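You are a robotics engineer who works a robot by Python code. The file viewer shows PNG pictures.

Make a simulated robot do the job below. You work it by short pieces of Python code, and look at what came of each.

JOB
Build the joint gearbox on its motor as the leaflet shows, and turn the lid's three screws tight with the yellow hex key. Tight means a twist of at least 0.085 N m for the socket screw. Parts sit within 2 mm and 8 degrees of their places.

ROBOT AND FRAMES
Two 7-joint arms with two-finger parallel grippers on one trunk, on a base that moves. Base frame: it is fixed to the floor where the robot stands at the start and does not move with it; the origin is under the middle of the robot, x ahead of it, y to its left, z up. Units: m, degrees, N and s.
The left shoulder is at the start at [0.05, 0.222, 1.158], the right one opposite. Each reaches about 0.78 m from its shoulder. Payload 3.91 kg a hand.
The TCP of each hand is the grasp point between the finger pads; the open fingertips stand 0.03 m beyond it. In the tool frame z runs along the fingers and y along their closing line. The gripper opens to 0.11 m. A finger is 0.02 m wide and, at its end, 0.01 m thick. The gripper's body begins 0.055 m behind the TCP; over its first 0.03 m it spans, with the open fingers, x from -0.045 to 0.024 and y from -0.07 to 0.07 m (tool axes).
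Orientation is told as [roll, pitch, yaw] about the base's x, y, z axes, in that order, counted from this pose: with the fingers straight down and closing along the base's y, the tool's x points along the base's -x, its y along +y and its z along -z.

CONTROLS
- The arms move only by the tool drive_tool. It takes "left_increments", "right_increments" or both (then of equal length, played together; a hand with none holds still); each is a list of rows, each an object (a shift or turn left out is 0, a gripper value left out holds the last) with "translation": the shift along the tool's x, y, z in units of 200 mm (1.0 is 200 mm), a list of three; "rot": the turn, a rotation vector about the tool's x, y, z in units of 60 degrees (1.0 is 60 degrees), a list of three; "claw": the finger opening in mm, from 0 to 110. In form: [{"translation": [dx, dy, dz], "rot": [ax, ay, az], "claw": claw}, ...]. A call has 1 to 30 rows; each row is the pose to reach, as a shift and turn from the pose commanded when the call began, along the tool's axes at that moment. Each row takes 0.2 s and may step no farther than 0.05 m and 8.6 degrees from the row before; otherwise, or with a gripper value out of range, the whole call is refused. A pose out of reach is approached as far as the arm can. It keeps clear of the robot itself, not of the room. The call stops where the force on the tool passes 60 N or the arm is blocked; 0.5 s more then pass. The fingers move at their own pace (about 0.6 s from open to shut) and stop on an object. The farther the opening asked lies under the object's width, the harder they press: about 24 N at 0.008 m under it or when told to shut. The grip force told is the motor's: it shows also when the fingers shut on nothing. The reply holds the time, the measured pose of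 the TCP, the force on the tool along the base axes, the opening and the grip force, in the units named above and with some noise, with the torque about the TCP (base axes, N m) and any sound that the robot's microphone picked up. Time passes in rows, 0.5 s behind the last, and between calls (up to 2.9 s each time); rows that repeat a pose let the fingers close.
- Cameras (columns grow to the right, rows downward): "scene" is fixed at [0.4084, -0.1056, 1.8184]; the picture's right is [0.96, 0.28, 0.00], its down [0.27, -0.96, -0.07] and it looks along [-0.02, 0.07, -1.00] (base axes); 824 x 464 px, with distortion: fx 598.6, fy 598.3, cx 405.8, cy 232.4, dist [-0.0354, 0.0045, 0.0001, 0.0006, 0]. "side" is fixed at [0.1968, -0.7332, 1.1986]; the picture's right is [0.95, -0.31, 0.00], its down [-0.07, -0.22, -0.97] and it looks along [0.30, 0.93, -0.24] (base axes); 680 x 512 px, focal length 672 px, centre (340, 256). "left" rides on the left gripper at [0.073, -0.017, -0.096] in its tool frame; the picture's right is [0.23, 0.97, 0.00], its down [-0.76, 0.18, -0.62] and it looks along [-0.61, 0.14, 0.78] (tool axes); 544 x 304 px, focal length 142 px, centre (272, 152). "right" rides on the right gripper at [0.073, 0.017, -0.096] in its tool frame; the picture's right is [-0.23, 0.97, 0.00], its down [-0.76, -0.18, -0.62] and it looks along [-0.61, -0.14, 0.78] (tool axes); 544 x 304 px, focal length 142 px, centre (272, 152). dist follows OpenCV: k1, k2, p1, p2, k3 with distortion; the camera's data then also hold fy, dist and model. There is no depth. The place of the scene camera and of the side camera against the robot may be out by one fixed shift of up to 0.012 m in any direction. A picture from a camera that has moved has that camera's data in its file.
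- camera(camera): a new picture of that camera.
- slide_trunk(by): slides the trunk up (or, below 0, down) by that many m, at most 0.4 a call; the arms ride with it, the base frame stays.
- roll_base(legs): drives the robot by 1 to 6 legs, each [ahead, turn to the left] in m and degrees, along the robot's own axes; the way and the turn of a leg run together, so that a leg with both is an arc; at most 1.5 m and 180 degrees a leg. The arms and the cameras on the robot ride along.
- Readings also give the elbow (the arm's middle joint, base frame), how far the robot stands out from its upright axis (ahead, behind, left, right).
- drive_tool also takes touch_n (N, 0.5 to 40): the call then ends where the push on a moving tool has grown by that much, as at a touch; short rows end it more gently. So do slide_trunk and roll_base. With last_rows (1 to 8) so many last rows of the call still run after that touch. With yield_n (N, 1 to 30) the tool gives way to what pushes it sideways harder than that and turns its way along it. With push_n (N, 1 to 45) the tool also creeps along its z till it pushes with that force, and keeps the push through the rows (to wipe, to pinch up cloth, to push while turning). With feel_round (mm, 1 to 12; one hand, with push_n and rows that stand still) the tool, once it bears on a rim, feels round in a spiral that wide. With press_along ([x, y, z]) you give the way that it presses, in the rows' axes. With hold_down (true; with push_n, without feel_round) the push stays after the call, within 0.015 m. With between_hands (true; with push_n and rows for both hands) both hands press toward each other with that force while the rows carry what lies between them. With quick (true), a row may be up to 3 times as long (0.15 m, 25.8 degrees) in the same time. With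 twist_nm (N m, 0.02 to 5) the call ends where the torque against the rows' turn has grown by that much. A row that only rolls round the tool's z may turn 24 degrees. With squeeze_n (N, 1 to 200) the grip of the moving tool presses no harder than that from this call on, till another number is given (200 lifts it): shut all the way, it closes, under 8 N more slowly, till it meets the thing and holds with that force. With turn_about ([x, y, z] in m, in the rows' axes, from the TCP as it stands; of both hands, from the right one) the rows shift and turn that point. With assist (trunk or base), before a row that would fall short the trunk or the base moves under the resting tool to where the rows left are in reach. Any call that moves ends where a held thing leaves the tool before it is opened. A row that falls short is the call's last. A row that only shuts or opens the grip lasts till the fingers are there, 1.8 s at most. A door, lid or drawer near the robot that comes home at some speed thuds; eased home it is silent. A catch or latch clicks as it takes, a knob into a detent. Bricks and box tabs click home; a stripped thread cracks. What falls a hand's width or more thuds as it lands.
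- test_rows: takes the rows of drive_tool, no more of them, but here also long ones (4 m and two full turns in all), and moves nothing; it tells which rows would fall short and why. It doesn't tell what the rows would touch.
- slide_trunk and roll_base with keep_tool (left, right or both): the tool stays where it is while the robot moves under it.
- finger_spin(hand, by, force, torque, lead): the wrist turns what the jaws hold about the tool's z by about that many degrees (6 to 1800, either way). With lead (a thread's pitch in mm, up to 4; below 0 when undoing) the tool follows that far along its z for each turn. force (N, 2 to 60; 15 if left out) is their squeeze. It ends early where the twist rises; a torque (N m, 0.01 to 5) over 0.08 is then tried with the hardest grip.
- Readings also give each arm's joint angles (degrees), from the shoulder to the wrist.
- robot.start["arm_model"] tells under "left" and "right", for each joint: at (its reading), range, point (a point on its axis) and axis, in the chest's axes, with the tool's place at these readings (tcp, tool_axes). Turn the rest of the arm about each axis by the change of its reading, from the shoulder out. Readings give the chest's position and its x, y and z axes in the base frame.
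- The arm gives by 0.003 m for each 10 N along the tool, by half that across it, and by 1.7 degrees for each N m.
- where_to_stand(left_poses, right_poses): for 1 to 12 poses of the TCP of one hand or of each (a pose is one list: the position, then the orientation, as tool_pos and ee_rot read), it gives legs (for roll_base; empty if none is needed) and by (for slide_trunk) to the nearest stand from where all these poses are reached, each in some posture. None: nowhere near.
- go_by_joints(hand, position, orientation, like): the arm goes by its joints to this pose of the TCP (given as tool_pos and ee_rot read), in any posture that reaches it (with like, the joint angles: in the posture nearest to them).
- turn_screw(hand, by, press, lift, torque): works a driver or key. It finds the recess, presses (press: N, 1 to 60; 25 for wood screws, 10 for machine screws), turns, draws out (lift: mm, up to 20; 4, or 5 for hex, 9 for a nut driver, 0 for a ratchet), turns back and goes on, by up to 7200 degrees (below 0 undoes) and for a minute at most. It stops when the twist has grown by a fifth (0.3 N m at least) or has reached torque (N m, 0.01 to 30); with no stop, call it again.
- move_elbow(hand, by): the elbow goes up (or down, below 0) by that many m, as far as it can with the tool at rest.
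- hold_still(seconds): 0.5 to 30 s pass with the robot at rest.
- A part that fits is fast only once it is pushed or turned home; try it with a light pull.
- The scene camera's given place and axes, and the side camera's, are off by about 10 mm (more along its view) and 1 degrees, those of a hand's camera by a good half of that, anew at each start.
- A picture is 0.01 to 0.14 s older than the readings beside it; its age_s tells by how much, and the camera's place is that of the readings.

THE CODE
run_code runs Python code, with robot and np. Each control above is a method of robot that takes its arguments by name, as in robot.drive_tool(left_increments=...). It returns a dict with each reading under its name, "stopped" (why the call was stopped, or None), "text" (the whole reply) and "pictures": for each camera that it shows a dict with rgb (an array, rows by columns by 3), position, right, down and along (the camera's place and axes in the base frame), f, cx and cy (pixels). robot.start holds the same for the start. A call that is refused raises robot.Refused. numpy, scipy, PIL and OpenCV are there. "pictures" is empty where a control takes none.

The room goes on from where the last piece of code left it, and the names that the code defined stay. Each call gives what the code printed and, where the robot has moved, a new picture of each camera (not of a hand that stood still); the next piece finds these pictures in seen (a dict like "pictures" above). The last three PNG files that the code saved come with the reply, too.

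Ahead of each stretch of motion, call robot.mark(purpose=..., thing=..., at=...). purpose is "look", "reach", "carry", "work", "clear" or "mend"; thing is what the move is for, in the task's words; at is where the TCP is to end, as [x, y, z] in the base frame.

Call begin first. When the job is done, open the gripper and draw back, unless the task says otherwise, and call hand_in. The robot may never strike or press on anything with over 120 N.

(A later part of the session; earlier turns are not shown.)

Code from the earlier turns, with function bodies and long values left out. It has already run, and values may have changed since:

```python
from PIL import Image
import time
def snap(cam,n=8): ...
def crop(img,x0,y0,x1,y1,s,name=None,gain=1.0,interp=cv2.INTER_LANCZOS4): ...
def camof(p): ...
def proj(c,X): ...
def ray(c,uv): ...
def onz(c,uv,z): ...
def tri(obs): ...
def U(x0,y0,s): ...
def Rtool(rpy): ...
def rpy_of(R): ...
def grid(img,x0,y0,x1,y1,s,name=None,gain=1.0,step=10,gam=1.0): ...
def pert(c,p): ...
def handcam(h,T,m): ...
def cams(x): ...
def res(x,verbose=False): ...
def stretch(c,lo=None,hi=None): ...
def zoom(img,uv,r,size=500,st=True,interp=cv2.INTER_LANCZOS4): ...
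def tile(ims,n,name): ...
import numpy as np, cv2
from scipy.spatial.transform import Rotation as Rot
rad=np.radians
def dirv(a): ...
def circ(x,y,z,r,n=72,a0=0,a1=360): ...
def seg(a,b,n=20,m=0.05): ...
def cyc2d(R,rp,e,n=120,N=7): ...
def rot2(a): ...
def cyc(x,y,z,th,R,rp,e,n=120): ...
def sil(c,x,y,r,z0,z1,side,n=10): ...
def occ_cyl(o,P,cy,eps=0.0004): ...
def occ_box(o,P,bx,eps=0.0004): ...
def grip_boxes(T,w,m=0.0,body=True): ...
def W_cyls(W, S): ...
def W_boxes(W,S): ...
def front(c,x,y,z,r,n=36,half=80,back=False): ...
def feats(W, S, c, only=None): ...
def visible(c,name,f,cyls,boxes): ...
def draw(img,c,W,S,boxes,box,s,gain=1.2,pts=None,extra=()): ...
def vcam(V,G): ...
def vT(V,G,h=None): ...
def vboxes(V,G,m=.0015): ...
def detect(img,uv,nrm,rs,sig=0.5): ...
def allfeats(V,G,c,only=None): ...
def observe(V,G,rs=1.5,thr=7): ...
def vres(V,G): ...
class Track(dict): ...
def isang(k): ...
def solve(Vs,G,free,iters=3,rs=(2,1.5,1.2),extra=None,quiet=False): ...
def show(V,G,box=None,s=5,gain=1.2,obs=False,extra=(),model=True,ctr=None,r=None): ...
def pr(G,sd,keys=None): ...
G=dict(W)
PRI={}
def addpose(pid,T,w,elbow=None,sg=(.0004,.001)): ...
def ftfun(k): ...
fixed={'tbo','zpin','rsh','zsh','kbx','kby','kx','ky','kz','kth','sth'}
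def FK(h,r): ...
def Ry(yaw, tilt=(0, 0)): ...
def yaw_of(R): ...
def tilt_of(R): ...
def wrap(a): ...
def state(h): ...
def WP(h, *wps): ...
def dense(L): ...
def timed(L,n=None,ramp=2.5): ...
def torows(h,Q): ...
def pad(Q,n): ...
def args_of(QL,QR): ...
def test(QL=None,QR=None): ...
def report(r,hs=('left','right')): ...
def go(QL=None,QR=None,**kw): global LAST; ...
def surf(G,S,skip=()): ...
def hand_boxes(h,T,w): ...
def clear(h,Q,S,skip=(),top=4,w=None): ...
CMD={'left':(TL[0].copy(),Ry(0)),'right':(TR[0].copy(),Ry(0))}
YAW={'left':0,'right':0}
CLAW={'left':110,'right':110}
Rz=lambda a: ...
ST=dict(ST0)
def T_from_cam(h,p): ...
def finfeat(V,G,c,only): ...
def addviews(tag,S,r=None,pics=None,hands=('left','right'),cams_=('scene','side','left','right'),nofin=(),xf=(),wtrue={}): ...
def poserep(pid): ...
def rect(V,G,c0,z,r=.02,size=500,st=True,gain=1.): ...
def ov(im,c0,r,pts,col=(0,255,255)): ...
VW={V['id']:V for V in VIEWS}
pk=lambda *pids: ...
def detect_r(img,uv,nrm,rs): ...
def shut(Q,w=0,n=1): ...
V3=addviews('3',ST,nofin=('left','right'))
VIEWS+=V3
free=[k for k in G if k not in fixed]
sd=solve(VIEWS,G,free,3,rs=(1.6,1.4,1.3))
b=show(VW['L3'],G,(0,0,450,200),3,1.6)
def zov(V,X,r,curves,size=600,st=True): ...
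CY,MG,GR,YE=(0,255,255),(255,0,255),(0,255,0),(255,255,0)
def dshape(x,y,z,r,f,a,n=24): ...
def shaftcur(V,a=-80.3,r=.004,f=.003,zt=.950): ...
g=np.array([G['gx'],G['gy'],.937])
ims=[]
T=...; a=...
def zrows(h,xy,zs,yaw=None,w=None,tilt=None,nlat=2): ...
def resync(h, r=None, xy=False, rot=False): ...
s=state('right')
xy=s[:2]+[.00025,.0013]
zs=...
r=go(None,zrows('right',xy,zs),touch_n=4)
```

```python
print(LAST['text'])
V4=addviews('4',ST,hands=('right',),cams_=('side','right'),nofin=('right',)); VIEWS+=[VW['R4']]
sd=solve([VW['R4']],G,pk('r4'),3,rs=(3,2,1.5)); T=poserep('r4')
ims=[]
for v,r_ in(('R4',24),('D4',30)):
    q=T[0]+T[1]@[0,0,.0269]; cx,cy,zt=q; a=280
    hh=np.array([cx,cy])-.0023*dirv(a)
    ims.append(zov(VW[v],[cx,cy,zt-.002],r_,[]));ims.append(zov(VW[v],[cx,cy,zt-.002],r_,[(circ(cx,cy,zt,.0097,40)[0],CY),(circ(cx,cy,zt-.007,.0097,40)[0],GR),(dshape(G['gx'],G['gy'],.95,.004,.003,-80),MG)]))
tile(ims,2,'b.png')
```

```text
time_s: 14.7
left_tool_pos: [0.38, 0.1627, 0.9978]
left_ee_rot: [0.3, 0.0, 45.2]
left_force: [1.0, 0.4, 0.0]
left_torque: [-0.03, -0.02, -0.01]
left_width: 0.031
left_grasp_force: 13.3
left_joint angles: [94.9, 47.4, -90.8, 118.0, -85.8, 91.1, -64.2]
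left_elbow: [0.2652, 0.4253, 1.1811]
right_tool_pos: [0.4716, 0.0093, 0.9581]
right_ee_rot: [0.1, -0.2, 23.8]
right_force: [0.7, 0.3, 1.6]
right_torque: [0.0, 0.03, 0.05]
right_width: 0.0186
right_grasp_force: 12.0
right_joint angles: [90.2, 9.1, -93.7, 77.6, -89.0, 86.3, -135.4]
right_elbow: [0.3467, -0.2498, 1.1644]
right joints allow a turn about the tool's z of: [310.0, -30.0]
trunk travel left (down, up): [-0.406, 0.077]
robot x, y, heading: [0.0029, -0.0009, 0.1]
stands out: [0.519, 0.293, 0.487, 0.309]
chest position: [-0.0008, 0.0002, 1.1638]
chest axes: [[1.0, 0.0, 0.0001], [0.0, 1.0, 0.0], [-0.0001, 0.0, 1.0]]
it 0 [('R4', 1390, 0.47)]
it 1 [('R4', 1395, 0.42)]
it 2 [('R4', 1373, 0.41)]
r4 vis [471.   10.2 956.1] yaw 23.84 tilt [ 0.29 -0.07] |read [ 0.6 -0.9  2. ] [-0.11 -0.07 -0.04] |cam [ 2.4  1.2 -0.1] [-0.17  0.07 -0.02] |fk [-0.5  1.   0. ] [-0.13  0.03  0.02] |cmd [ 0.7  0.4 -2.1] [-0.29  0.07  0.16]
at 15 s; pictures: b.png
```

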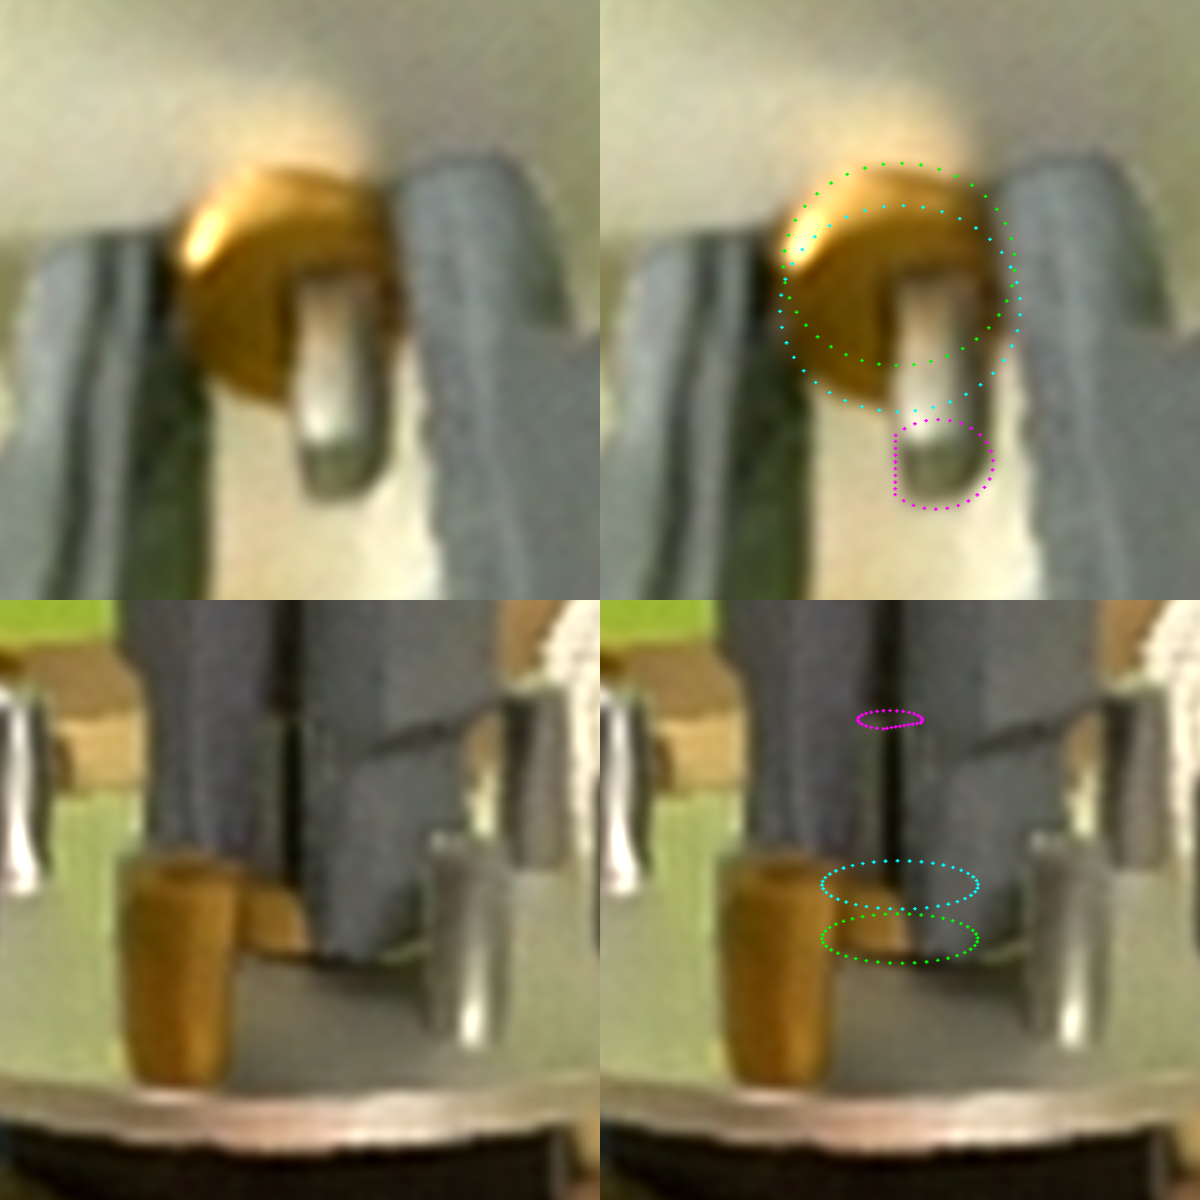

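```python
CMD['right']=(np.r_[CMD['right'][0][:2],.9558],CMD['right'][1])
G.update(brass1x=.4709,brass1y=.0104,brass1z=G['zp']+.0068); ST['brass']='brass1'
def opened(h,w,n=1):
    q=state(h); q[6]=w; return np.tile(q,(n,1))
def after(h,Q0,*wps,n=None):
    # path that starts from the last row of Q0
    L=WP(h,*wps); sv=(CMD[h],YAW[h],CLAW[h]); q=Q0[-1]
    CMD[h]=(q[:3],Ry(q[3],q[4:6])); YAW[h]=q[3]; CLAW[h]=q[6]; L=WP(h,*wps); CMD[h],YAW[h],CLAW[h]=sv
    return np.vstack([Q0,timed(L,n)])
def hold(h,n): return np.tile(state(h),(n,1))
def handgap(QL,QR):
    n=max(len(QL),len(QR)); QL,QR=pad(QL,n),pad(QR,n); out=[]
    for a,b in zip(QL,QR):
        Bl=hand_boxes('left',(a[:3],Ry(a[3],a[4:6])),max(a[6],20)/1e3); Br=hand_boxes('right',(b[:3],Ry(b[3],b[4:6])),max(b[6],20)/1e3)
        Pp=np.vstack([np.stack(np.meshgrid(*[np.linspace(x,y,6) for x,y in zip(lo,hi)]),-1).reshape(-1,3)@R.T+t for t,R,lo,hi in Bl]); d=9
        for t,R,lo,hi in Br:
            l=(Pp-t)@R; e=np.maximum(np.array(lo)-l,l-hi); d=min(d,(np.linalg.norm(np.maximum(e,0),axis=1)+np.minimum(e.max(1),0)).min())
        out.append(round(d*1e3))
    return out
pr_=[G['red0x']+.0005,G['red0y']-.001,.925]
QR=after('right',opened('right',28),dict(z=1.0,r=.015,v=.025),dict(p=[.592,-.094,1.0],yaw=-88,w=30,r=.025),dict(p=pr_,v=.025))
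pl=[.4709-.0005,.0104+.0004,.977]
QL=after('left',hold('left',13),dict(p=[pl[0],pl[1],1.0],r=.015),dict(p=pl,v=.015))
print(len(QR),len(QL),clear('right',QR,ST,('brass',)),clear('left',QL,ST,w=.031)); print(handgap(QL,QR)); test(QL,QR)
```

```text
22 22 [('plate', 3.4, 'row', 0, 'box', 0), ('pin0', 6.9, 'row', 0, 'box', 4), ('shaft', 7.3, 'row', 2, 'box', 0), ('key', 7.7, 'row', 21, 'box', 4)] [('pin1', 10.1, 'row', 21, 'box', 3), ('shaft', 10.7, 'row', 20, 'box', 0), ('pin4', 16.9, 'row', 18, 'box', 0), ('so1', 22.1, 'row', 16, 'box', 3)]
[20, 20, 20, 20, 26, 37, 42, 44, 54, 63, 76, 90, 104, 108, 102, 85, 69, 45, 16, 2, 3, 3]
every row is in reach
at 15 s; pictures: scene, side
```

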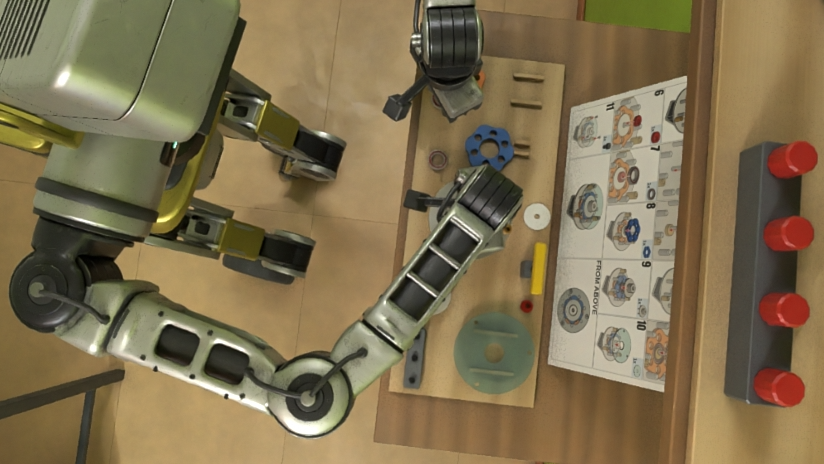

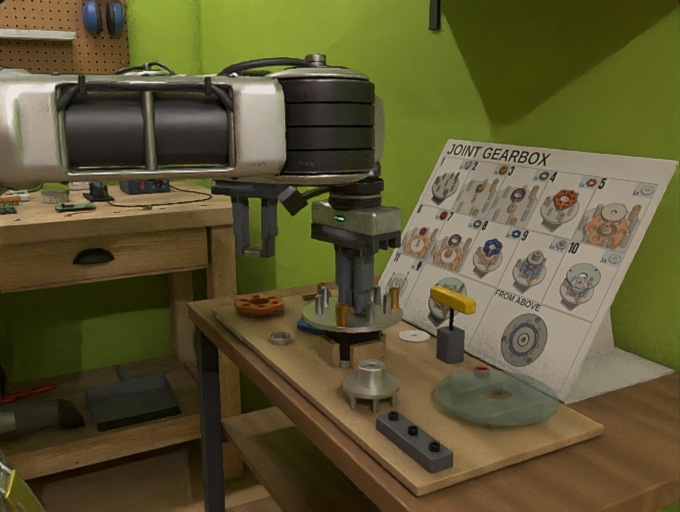

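```python
QR=after('right',opened('right',28),dict(z=1.0,r=.015,v=.025),dict(p=[.592,-.094,1.0],yaw=-88,w=30,r=.025),dict(p=pr_,v=.025))
robot.mark(purpose='reach',thing='red cam (after letting go of the brass cam)',at=pr_)
r=go(None,QR)
```

```text
t 19.7 stopped: None
right pos [ 0.598  -0.0899  0.9238] rpy [0.1, -0.2, -88.0] F [0.2, -0.1, 0.5] M [0.0, -0.01, -0.03] w 0.0298 g 0.1 | meas-cmd [ 0.7  1.  -1.2] [-0.2  -0.11  0.  ] fk-cmd [-0.2  1.9 -1.9] q [86.4, 5.3, -95.0, 38.6, -88.1, 83.9, -58.7]
  > right joints allow a turn about the tool's z of: [230.0, -110.0]
at 20 s; pictures: scene, right, side
```

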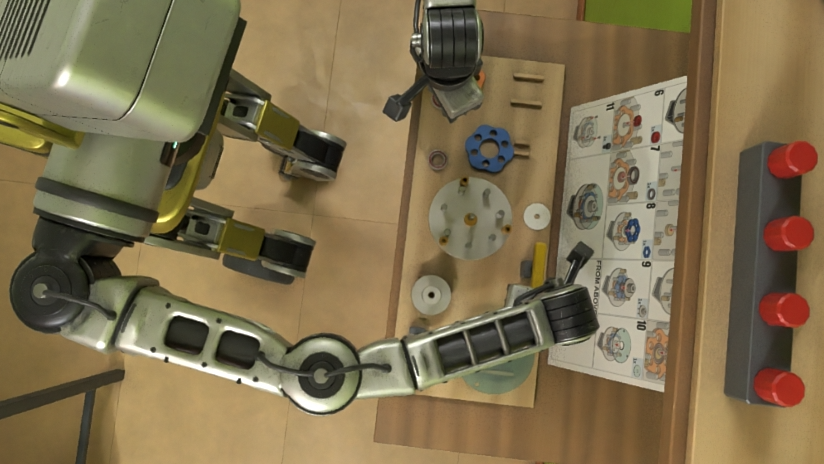

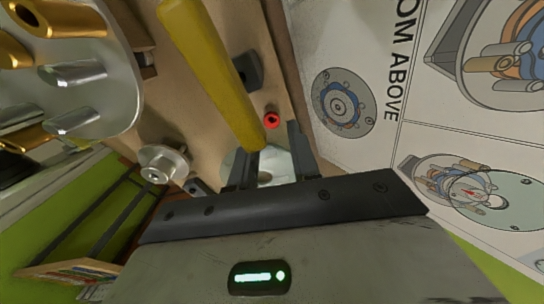

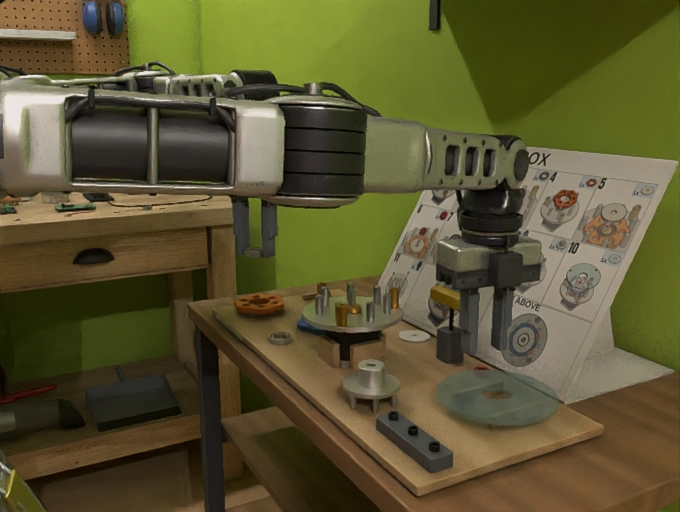

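```python
V5=addviews('5',ST,hands=('right',),nofin=('right',)); VIEWS+=V5; VW['D5']['skip']=('blue',)
sd=solve([VW['R5']],G,pk('r5'),4,rs=(3,2,1.5)); T=poserep('r5')
# key handle model
def keyedges(G,pre='k'):
    R=Rz(G[pre+'th']); t=np.array([G[pre+'x'],G[pre+'y'],0]); L=[]
    a,b,z1,z0=G['kw'],G['kl'],G[pre+'z'],G[pre+'z']-G['kh']
    for z in(z0,z1):
        cs=[t+R@[sx*a,sy*b,z] for sx,sy in((-1,-1),(1,-1),(1,1),(-1,1))]
        L+=[seg(cs[i],cs[(i+1)%4],(6,24)[i%2],0)[0] for i in range(4)]
    return np.vstack(L)
G.update(kw=.008,kl=.039,kh=.016,kx=.5835,ky=-.033,kz=.9465,kth=9.9)
K=keyedges(G)
a=show(VW['R5'],G,(0,0,400,200),4,1.4,extra=[K]); b=show(VW['R1'],G,(100,0,500,200),4,1.4,extra=[K])
Image.fromarray(np.vstack([a,b])).save('a.png')
ims=[]
for v in('R5','R2'):
    cx,cy,zt,a=G['red0x'],G['red0y'],.8675,55; hh=np.array([cx,cy])+.0023*dirv(a)
    ims.append(zov(VW[v],[cx,cy,zt-.002],14,[(circ(cx,cy,zt,.0097,40)[0],CY),(circ(cx,cy,zt-.007,.0097,40)[0],GR),(dshape(*hh,zt,.0043,.0033,a),YE)]))
for v in('S5','D5'):
    cx,cy,zt=G['brass1x'],G['brass1y'],G['brass1z']
    ims.append(zov(VW[v],[cx,cy,zt-.002],14,[(circ(cx,cy,zt,.0097,40)[0],CY),(circ(cx,cy,zt-.007,.0097,40)[0],GR)]))
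tile(ims,2,'b.png')
tile([zov(VW[v],[G['kx'],G['ky'],.92],r_,[(K,GR)]) for v,r_ in(('S0',35),('D0',50))],2,'c.png')
```

```text
it 0 [('R5', 478, 0.67)]
it 1 [('R5', 482, 0.53)]
it 2 [('R5', 479, 0.49)]
it 3 [('R5', 479, 0.48)]
r5 vis [597.7 -89.4 923.5] yaw -88.19 tilt [-0.11 -0.1 ] |read [ 0.3 -0.5  0.3] [-0.08 -0.    0.19] |cam [ 1.5 -0.3  0.4] [ 0.02 -0.04  0.07] |fk [-0.7  0.4 -0.4] [0.08 0.12 0.24] |cmd [-0.4 -1.5  1.5] [0.11 0.1  0.19]
at 20 s; pictures: a.png, b.png, c.png
```

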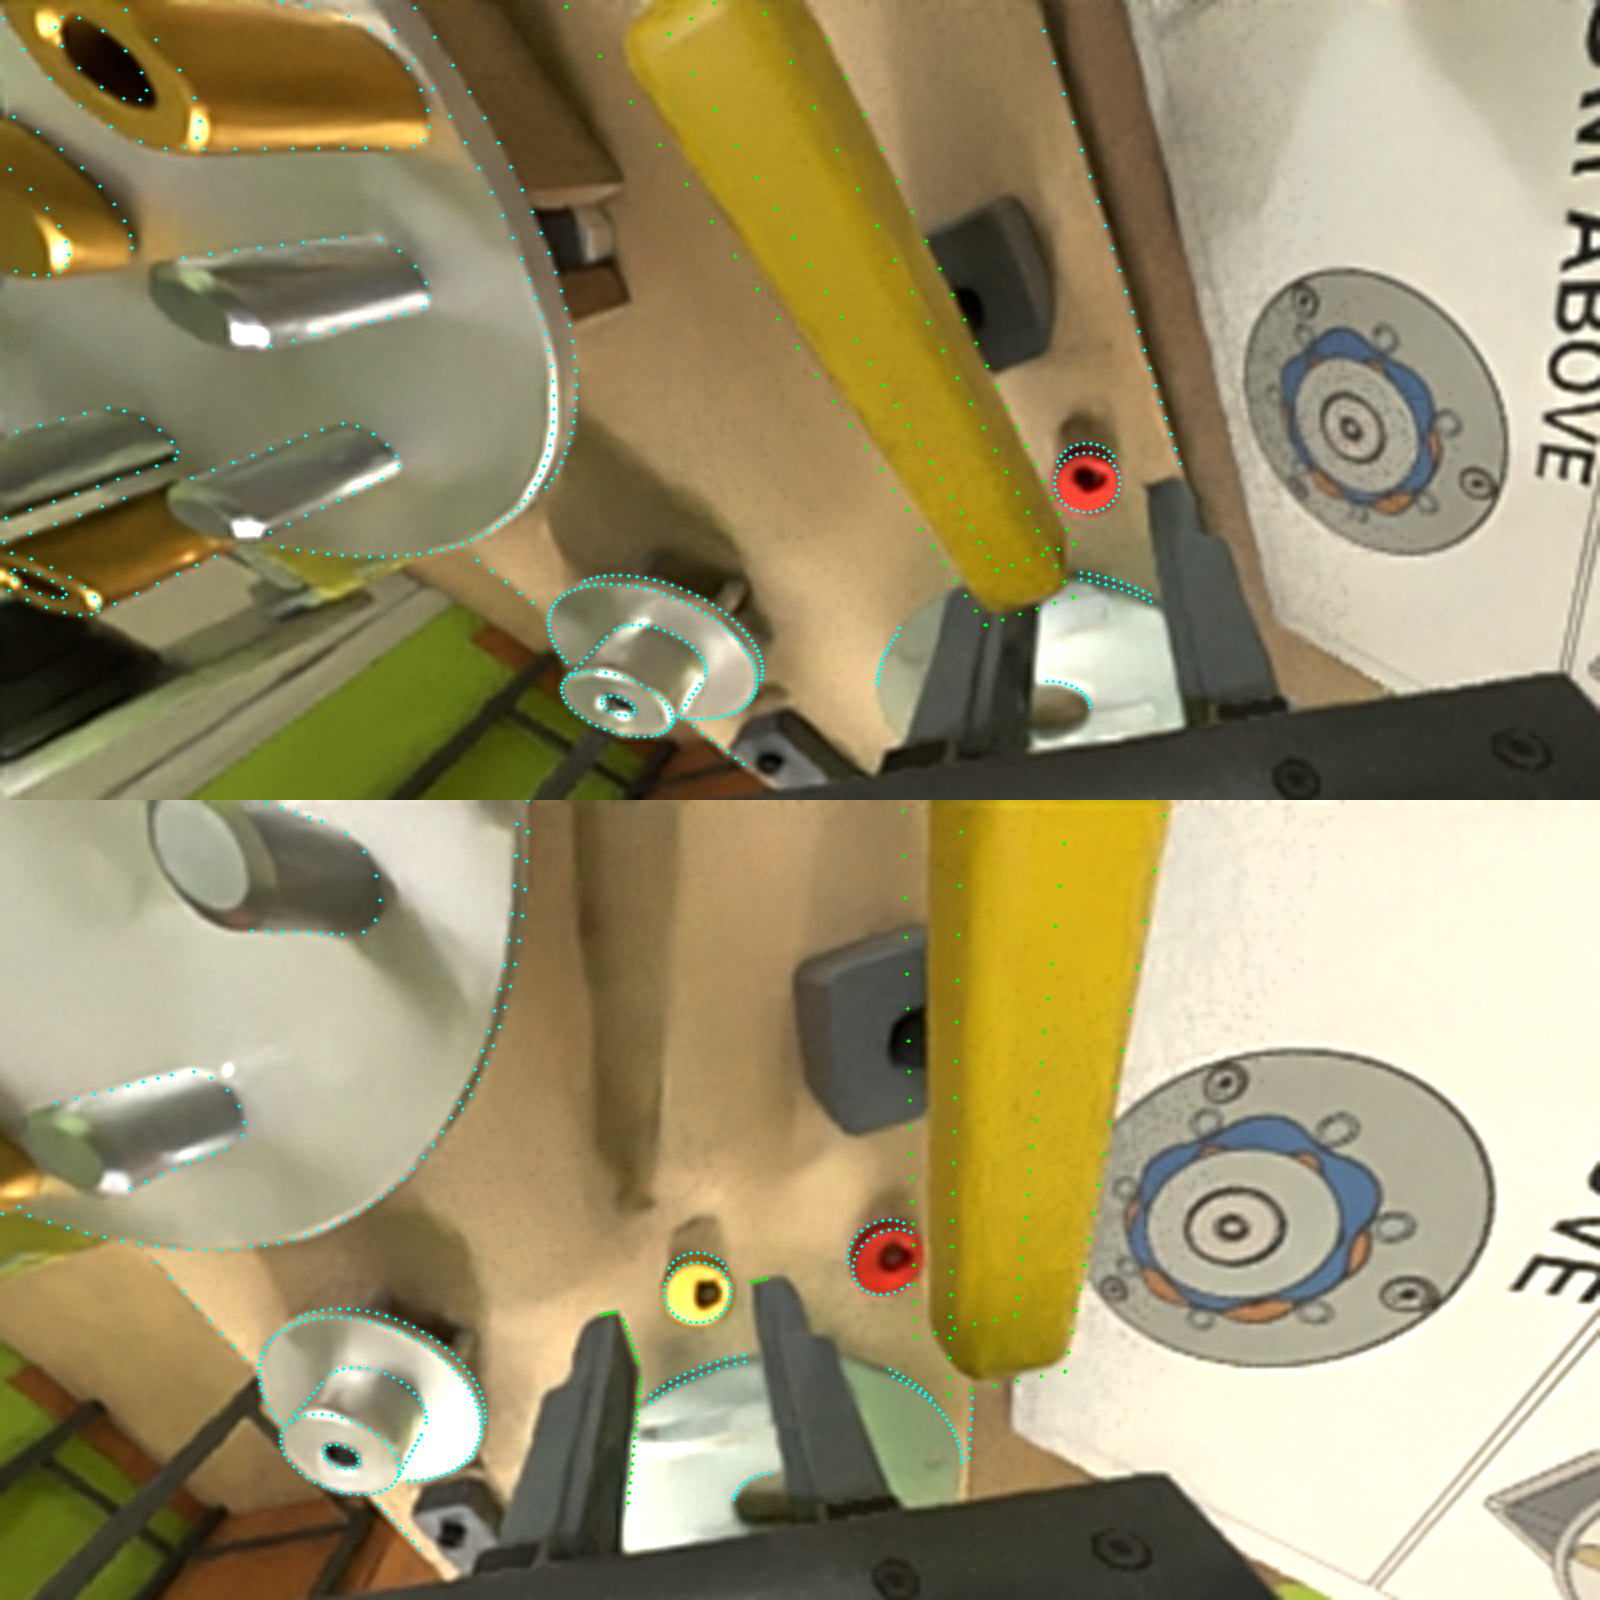

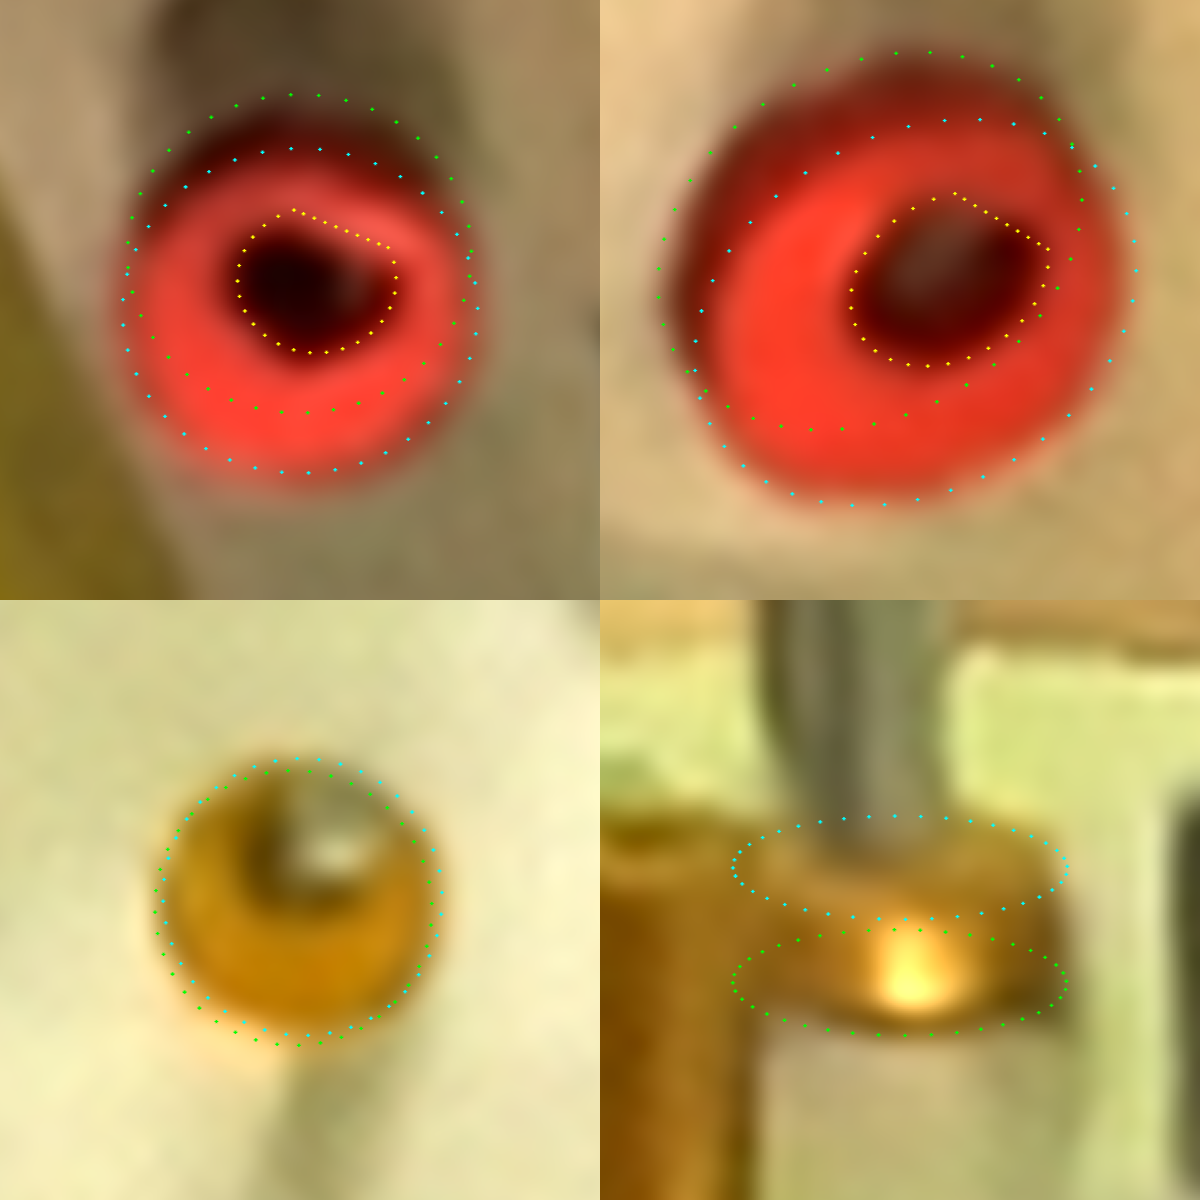

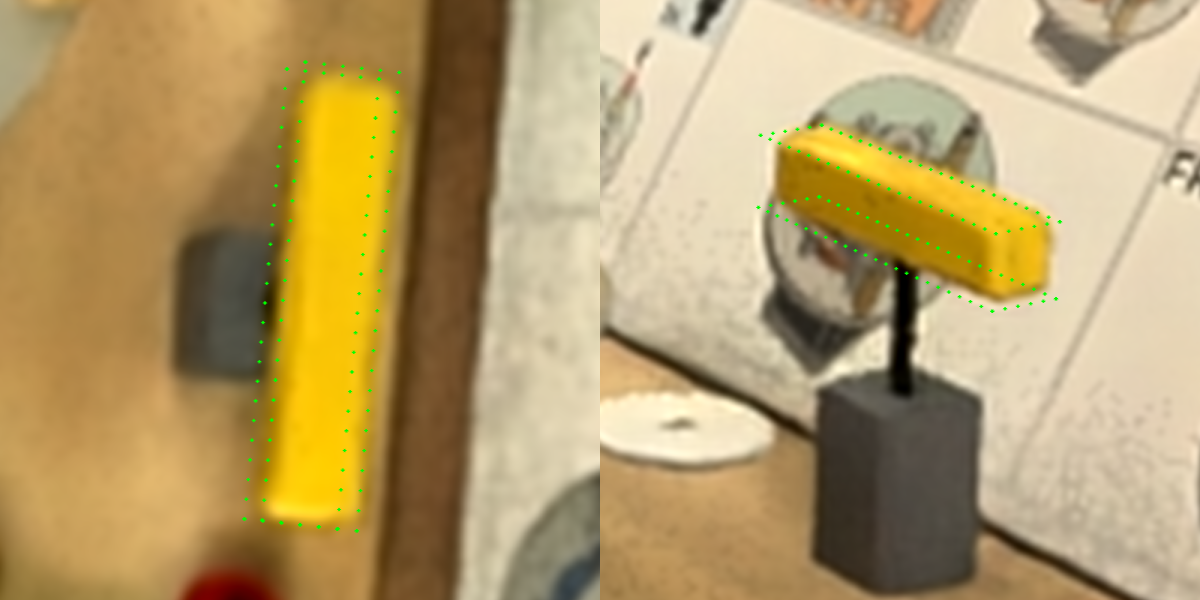

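```python
G.update(kw=.007,kl=.038,kh=.0145,kx=.584,ky=-.0332,kz=.9465)
pR=np.array([.5966,-.0916,.8947])
QR=timed(WP('right',dict(p=pR,w=27,v=.011)),5)
robot.mark(purpose='reach',thing='red cam',at=pR.tolist())
r=go(None,shut(QR),squeeze_n=14)
```

```text
t 22.0 stopped: None
right pos [ 0.5956 -0.0929  0.8947] rpy [0.2, 0.1, -88.1] F [-0.6, -1.1, 3.8] M [0.14, 0.05, 0.0] w 0.0184 g 14.8 | meas-cmd [-1.  -1.3  0. ] [ 0.11 -0.2  -0.1 ] fk-cmd [-0.5 -1.   0.2] q [83.6, 5.4, -95.6, 37.9, -89.0, 80.9, -59.1]
  > right joints allow a turn about the tool's z of: [230.0, -110.0]
at 22 s; pictures: scene, right, side
```

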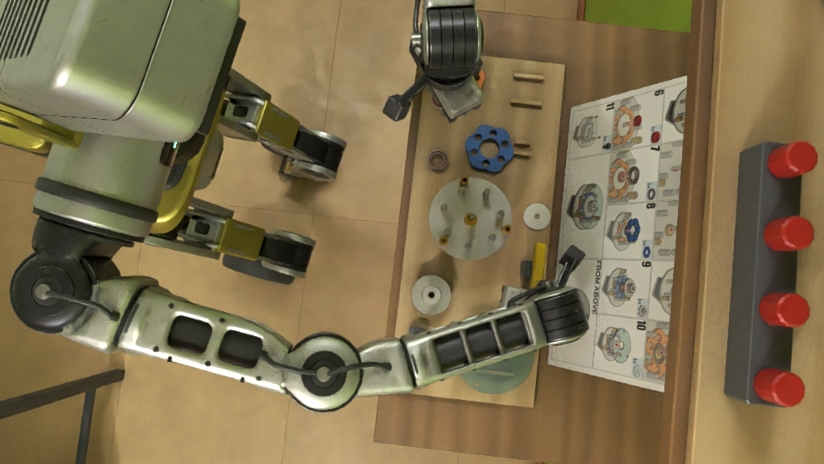

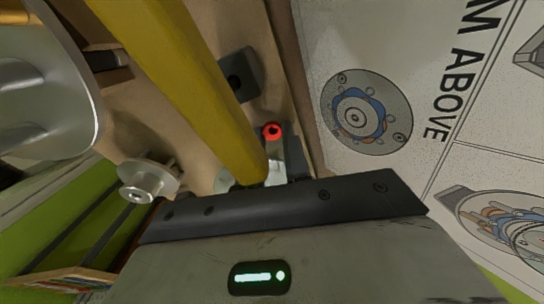

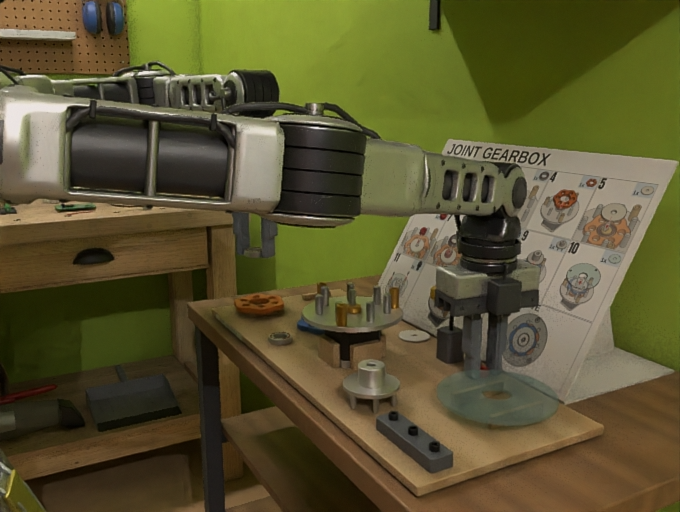

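```python
ST['red']=None
V6=addviews('6',ST,hands=('right',),cams_=('right',),nofin=('right',))
sd=solve([VW['R6']],G,pk('r6'),4,rs=(4,3,2,1.5)); T=poserep('r6')
ims=[]
cx,cy,zt=T[0]+T[1]@[0,0,T[0][2]-.8675]; a=55; hh=np.array([cx,cy])+.0023*dirv(a)
ims.append(zov(VW['R6'],[cx,cy,zt-.002],14,[(circ(cx,cy,zt,.0097,40)[0],CY),(circ(cx,cy,zt-.007,.0097,40)[0],GR),(dshape(*hh,zt,.0043,.0033,a),YE)]))
ims.append(ov(rect(VW['R6'],G,(cx,cy),zt,.014,600),(cx,cy),.014,np.vstack([circ(cx,cy,0,.0097,24)[0],[[cx,cy,0]]])))
tile(ims,2,'a.png')
Image.fromarray(show(VW['R6'],G,(0,0,400,200),4,1.4,extra=[keyedges(G)])).save('b.png')
```

```text
it 0 [('R6', 287, 0.58)]
it 1 [('R6', 286, 0.46)]
it 2 [('R6', 282, 0.4)]
it 3 [('R6', 283, 0.39)]
r6 vis [595.6 -92.2 894.9] yaw -88.08 tilt [-0.19 -0.38] |read [-0.  -0.7 -0.2] [ 0.29  0.18 -0.02] |cam [ 1.2 -1.2 -1.1] [ 0.31  0.09 -0.14] |fk [ 0.4 -0.4 -0. ] [ 0.37  0.16 -0.09] |cmd [ 1.   0.6 -0.2] [0.19 0.38 0.08]
at 22 s; pictures: a.png, b.png
```

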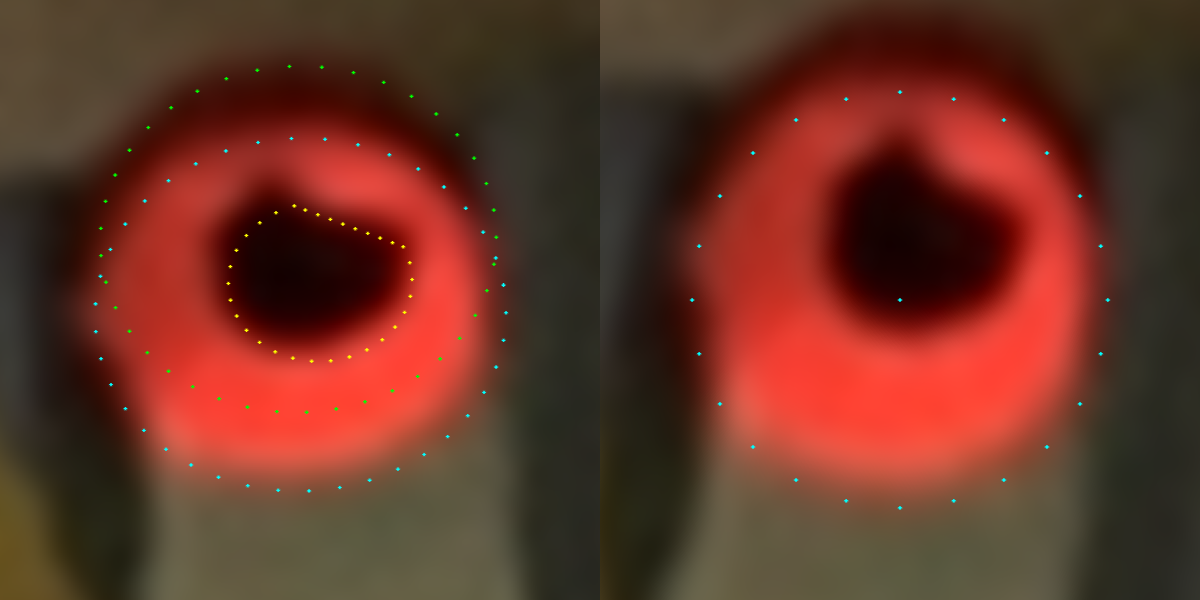

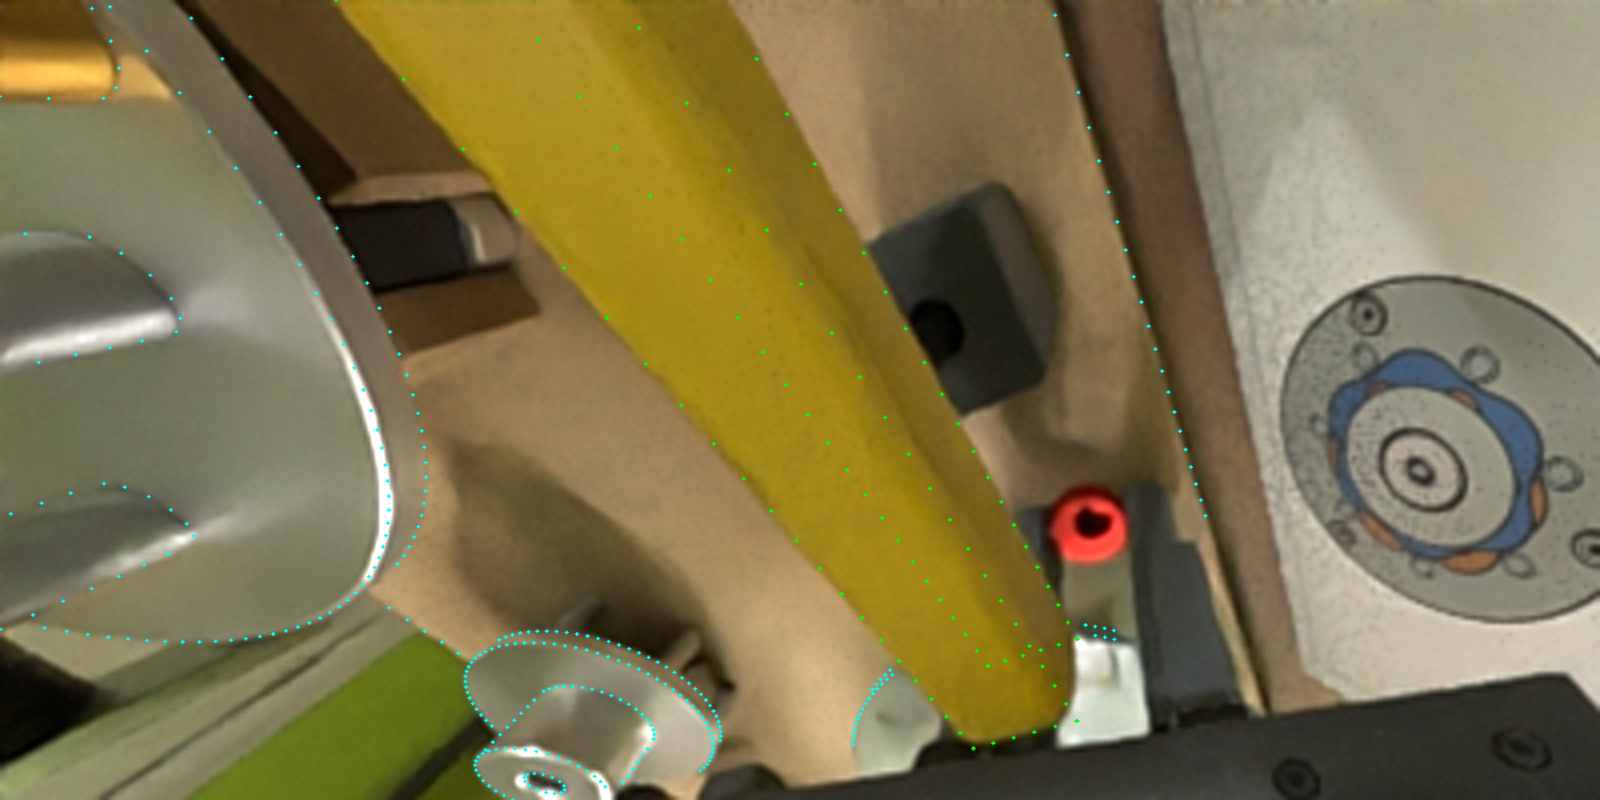

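```python
Tr6=vT(VW['R6'],G); redhole=Tr6[1].T@np.array([.0013,.0031,0]); redyaw=-88.1-135.3
QR=timed(WP('right',dict(p=[.5966,-.093,.955],r=.02,v=.025),dict(p=[.52,-.185,1.005],yaw=-223.4)))
QL=after('left',hold('left',len(QR)-11),dict(p=[pl[0],pl[1],1.0],r=.02,v=.03),dict(p=pl,v=.015),n=11)
print(len(QR),len(QL),clear('right',QR,ST,w=.0185),clear('left',QL,ST,w=.031)); print(handgap(QL,QR)); 
robot.mark(purpose='carry',thing='first bearing onto the brass cam (red cam is held ready aside)',at=pl)
r=go(QL,QR)
```

```text
22 22 [('key', 6.2, 'row', 0, 'box', 5), ('lid', 8.8, 'row', 0, 'box', 3), ('leaflet', 38.9, 'row', 0, 'box', 8)] [('pin1', 10.1, 'row', 21, 'box', 3), ('shaft', 10.7, 'row', 20, 'box', 0), ('pin4', 16.6, 'row', 18, 'box', 0), ('so1', 22.1, 'row', 15, 'box', 3)]
[172, 172, 172, 172, 174, 177, 182, 188, 196, 198, 197, 187, 168, 142, 117, 93, 73, 55, 38, 35, 40, 42]
t 26.8 stopped: None
left pos [0.4712 0.0096 0.975 ] rpy [0.0, 0.0, 45.1] F [0.9, -0.3, -0.6] M [-0.01, -0.02, -0.03] w 0.031 g 14.3 | meas-cmd [ 0.8 -1.2 -2. ] [0.  0.  0.1] fk-cmd [ 0.1 -1.6  0.5] q [91.6, 13.1, -91.2, 81.2, -88.2, 89.3, -66.8]
right pos [ 0.5199 -0.1829  1.0034] rpy [0.2, 0.0, 136.5] F [-0.3, -0.1, -0.4] M [-0.01, -0.03, 0.05] w 0.0184 g 15.0 | meas-cmd [-0.1  2.1 -1.6] [-0.15  0.14 -0.1 ] fk-cmd [ 0.2  0.2 -1.2] q [98.2, 34.6, -96.8, 80.5, -83.0, 89.2, 89.0]
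  > left joints allow a turn about the tool's z of: [100.0, -240.0]
  > right joints allow a turn about the tool's z of: [80.0, -260.0]
at 27 s; pictures: scene, right, left, side
```

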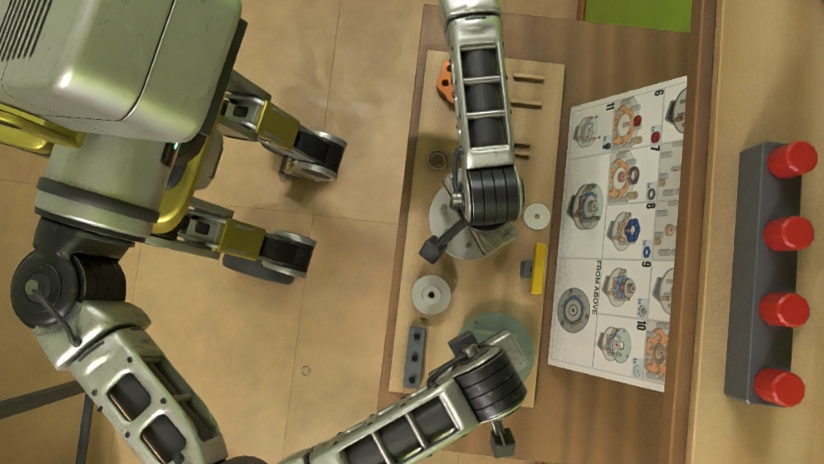

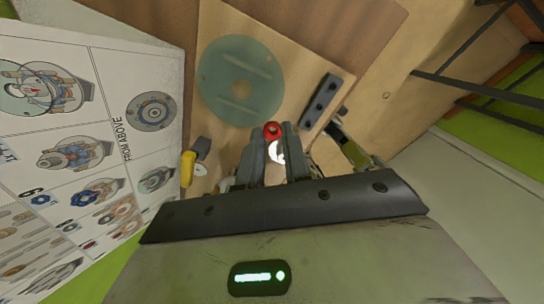

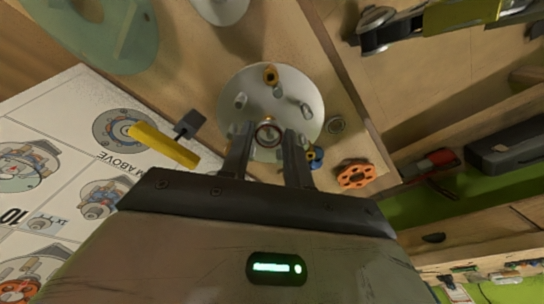

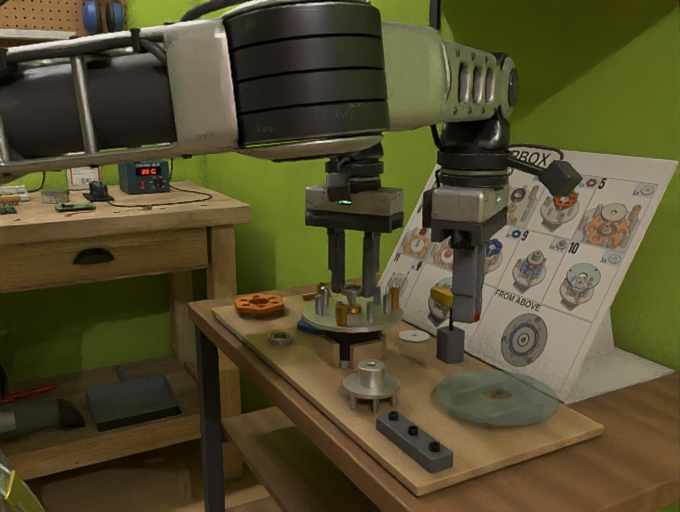

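```python
def heldfeat(kind,h,pre,extra=None):
    def f(V,G,c,only):
        t,R=vT(V,G,h); x,y,z=G[pre+'x'],G[pre+'y'],G[pre+'z']; F={}
        Rp=Rot.from_rotvec(rad([G.get(pre+'ath',0.),G.get(pre+'bth',0.),0])).as_matrix()@np.diag([1.,-1,-1])   # part frame: z up
        def tr(PT): return (t+(np.array([x,y,z])+PT[0]@Rp.T)@R.T, PT[1]@Rp.T@R.T)
        if kind=='brg': F[pre+'_r']=circ(0,0,0,G['Rseal'],48)
        if kind=='washer': F[pre+'_t']=circ(0,0,0,G['Rw'],60); F[pre+'_b']=circ(0,0,-.002,G['Rw'],60); F[pre+'_h']=circ(0,0,0,G['rwh'],16)
        if kind in('orange','blue'):
            th=G[pre+'th']; F[pre+'_t']=cyc(0,0,0,th,G['Rr'],G['rpd'],G['e']); F[pre+'_b']=cyc(0,0,-G['td'],th,G['Rr'],G['rpd'],G['e']); F[pre+'_h']=circ(0,0,0,G['rdb'],44)
            for k in range(6):
                p=dirv(th+k*60+(30 if kind=='orange' else 0))*G['Rh']; F[pre+'_k%d'%k]=circ(*p,0,G['rdh'],16)
        if kind=='hub':
            F[pre+'f_t']=circ(0,0,-G['hb'],G['Rf'],80); F[pre+'f_b']=circ(0,0,-G['hb']-G['tf'],G['Rf'],80); F[pre+'_h']=circ(0,0,0,G['rhh'],14)
        return {n:(*tr(v),pre) for n,v in F.items() if only is None or n in only}
    return f
def heldocc(h,pre,r,th):
    def f(V,G):
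        t,R=vT(V,G,h); p=t+R@[G[pre+'x'],G[pre+'y'],G[pre+'z']]; return [(p[0],p[1],r,p[2]-th,p[2],pre)]
    return f
def heldpos(pid,pre):
    h='left' if pid[0]=='l' else 'right'; t,R=vT(dict(pose={h:pid},kind=h),G); return t+R@[G[pre+'x'],G[pre+'y'],G[pre+'z']]
V7=addviews('7',ST,nofin=('left','right')); VIEWS+=V7; VW['D7']['skip']=('blue',)
G.update(hb1x=0.,hb1y=0.,hb1z=.0233); PRI.update(hb1z=(.0233,.0003))
for v in('L2','L3','L7'): VW[v]['xf']=[heldfeat('brg','left','hb1')]; VW[v]['xo']=[heldocc('left','hb1',.016,.008)]
VW['R7']['xo']=[lambda V,G:[(*(vT(V,G)[0][:2]),.011,vT(V,G)[0][2]-.034,vT(V,G)[0][2]-.026,'x')]]
sd=solve([VW['L7'],VW['R7'],VW['L2'],VW['L3']],G,pk('l7','r7')+['hb1x','hb1y','hb1z'],4,rs=(3,2,1.5)); pr(G,sd,['hb1x','hb1y','hb1z'])
fixed|={'kw','kl','kh','hb1z','brass1z'}
for k in ('hb1x','hb1y'): pass
free=[k for k in G if k not in fixed and k[:2] not in('r6',)]
t0=time.time(); sd=solve(VIEWS,G,free,2,rs=(1.4,1.3)); print(time.time()-t0); pr(G,sd,[k for k in free if not(k[0] in 'lr' and k[1].isdigit())])
poserep('l7'); poserep('r7'); print(heldpos('l7','hb1'))
Image.fromarray(show(VW['L7'],G,(100,0,420,200),5,1.4)).save('a.png')
g=np.array([G['gx'],G['gy'],.94])
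Image.fromarray(show(VW['D7'],G,ctr=g,r=60,s=10,gain=1.5)).save('b.png')
```

```text
it 0 [('L7', 901, 0.48), ('R7', 390, 0.35), ('L2', 414, 0.35), ('L3', 804, 0.44)]
it 1 [('L7', 888, 0.4), ('R7', 387, 0.35), ('L2', 412, 0.34), ('L3', 797, 0.39)]
it 2 [('L7', 883, 0.39), ('R7', 386, 0.34), ('L2', 410, 0.34), ('L3', 781, 0.36)]
it 3 [('L7', 882, 0.4), ('R7', 386, 0.34), ('L2', 410, 0.34), ('L3', 781, 0.37)]
hb1x=-0.97(0.15) hb1y=0.16(0.05) hb1z=23.26(0.22)
it 0 [('R4', 1367, 0.38), ('S5', 776, 0.31), ('D5', 1207, 0.32), ('R5', 476, 0.47), ('S7', 242, 0.31), ('D7', 1183, 0.35), ('L7', 882, 0.39), ('R7', 386, 0.31)]
it 1 [('R4', 1360, 0.37), ('S5', 775, 0.32), ('D5', 1205, 0.32), ('R5', 475, 0.46), ('S7', 241, 0.31), ('D7', 1172, 0.35), ('L7', 876, 0.4), ('R7', 388, 0.3)]
28.336639881134033
bx=490.01(0.29) by=16.01(0.29) bth=9.84(0.07) bw=114.22(0.16) bl=278.96(0.39) zb=860.13(0.24) gx=470.71(0.28) gy=12.72(0.27) gth=-80.31(0.07) Rp=62.64(0.09) zp=922.16(0.20) tp=5.58(0.06) Rr=42.88(0.06) rpin=4.81(0.02) Rs=54.86(0.08) rs=6.33(0.02) zs=946.64(0.20) rsoh=2.82(0.06) Rl=62.88(0.09) tl=3.60(0.09) rl=14.67(0.09) Rf=30.71(0.05) tf=4.46(0.08) Rb=14.74(0.03) hb=20.36(0.06) rhh=4.52(0.09) Rc=9.59(0.05) tc=6.56(0.25) Rw=21.30(0.06) tw=0.73(0.15) rpd=5.65(0.04) e=2.28(0.03) td=7.24(0.08) rdb=15.98(0.06) Rh=25.53(0.06) rdh=5.54(0.04) lid0x=565.27(0.37) lid0y=-173.10(0.38) lid0z=878.92(0.23) hub0x=446.71(0.30) hub0y=-114.37(0.30) hub0z=903.81(0.21) brg10x=397.41(0.30) brg10y=97.02(0.32) brg10z=868.80(0.24) brg20x=384.17(0.35) brg20y=159.33(0.40) brg20z=870.23(0.30) brass0x=544.07(0.35) brass0y=-95.00(0.38) brass0z=865.86(0.46) red0x=596.79(0.37) red0y=-89.88(0.35) red0z=867.33(0.31) washer0x=575.67(0.36) washer0y=53.25(0.32) washer0z=863.15(0.25) orange0x=397.32(0.38) orange0y=230.82(0.45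) orange0z=877.10(0.24) blue0x=472.43(0.33) blue0y=138.22(0.34) blue0z=868.01(0.25) blue0th=-27.84(0.13) orange0th=-2.99(0.15) S_0=11.59(0.83) S_1=-1.30(0.84) S_2=-4.14(3.37) S_3=8.62(0.72) S_4=20.06(0.88) S_5=5.66(1.18) S_f=-3.80(3.44) D_0=3.34(1.06) D_1=-4.03(1.45) D_2=-12.10(0.60) D_3=-0.66(0.27) D_4=1.34(0.31) D_5=-14.79(1.19) D_f=-2.95(1.49) left_0=2.87(0.18) left_1=3.89(0.20) left_2=-2.72(0.31) left_3=2.74(1.04) left_4=-1.47(1.26) left_5=7.41(1.29) left_f=3.11(0.94) right_0=1.14(0.16) right_1=-0.42(0.19) right_2=0.26(0.31) right_3=-2.77(0.99) right_4=-10.30(1.10) right_5=9.41(1.29) right_f=-1.17(0.64) fin_hx=9.36(0.07) fin_z=29.56(0.26) Rseal=12.89(0.03) brass1x=471.17(0.31) brass1y=10.21(0.29) hb1x=-0.93(0.18) hb1y=0.17(0.07)
l7 vis [470.4   9.2 976.9] yaw 45.20 tilt [0.02 0.16] |read [ 0.8  0.4 -1.9] [-0.02 -0.16 -0.1 ] |cam [ 0.8  0.5 -1.1] [-0.09  0.   -0.11] |fk [ 0.1 -0.   0.6] [-0.17 -0.09 -0.07] |cmd [-0.   1.6  0.1] [-0.02 -0.16 -0.2 ]
r7 vis [ 519.6 -183.7 1002.9] yaw 136.48 tilt [-0.22  0.04] |read [0.3 0.8 0.5] [0.08 0.1  0.02] |cam [1.6 0.  1.2] [ 0.1   0.07 -0.04] |fk [ 0.6 -1.   0.8] [ 0.11  0.08 -0.04] |cmd [ 0.4 -1.3  2.1] [ 0.22 -0.04  0.12]
[0.47089124 0.01002011 0.95364916]
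at 27 s; pictures: a.png, b.png
```

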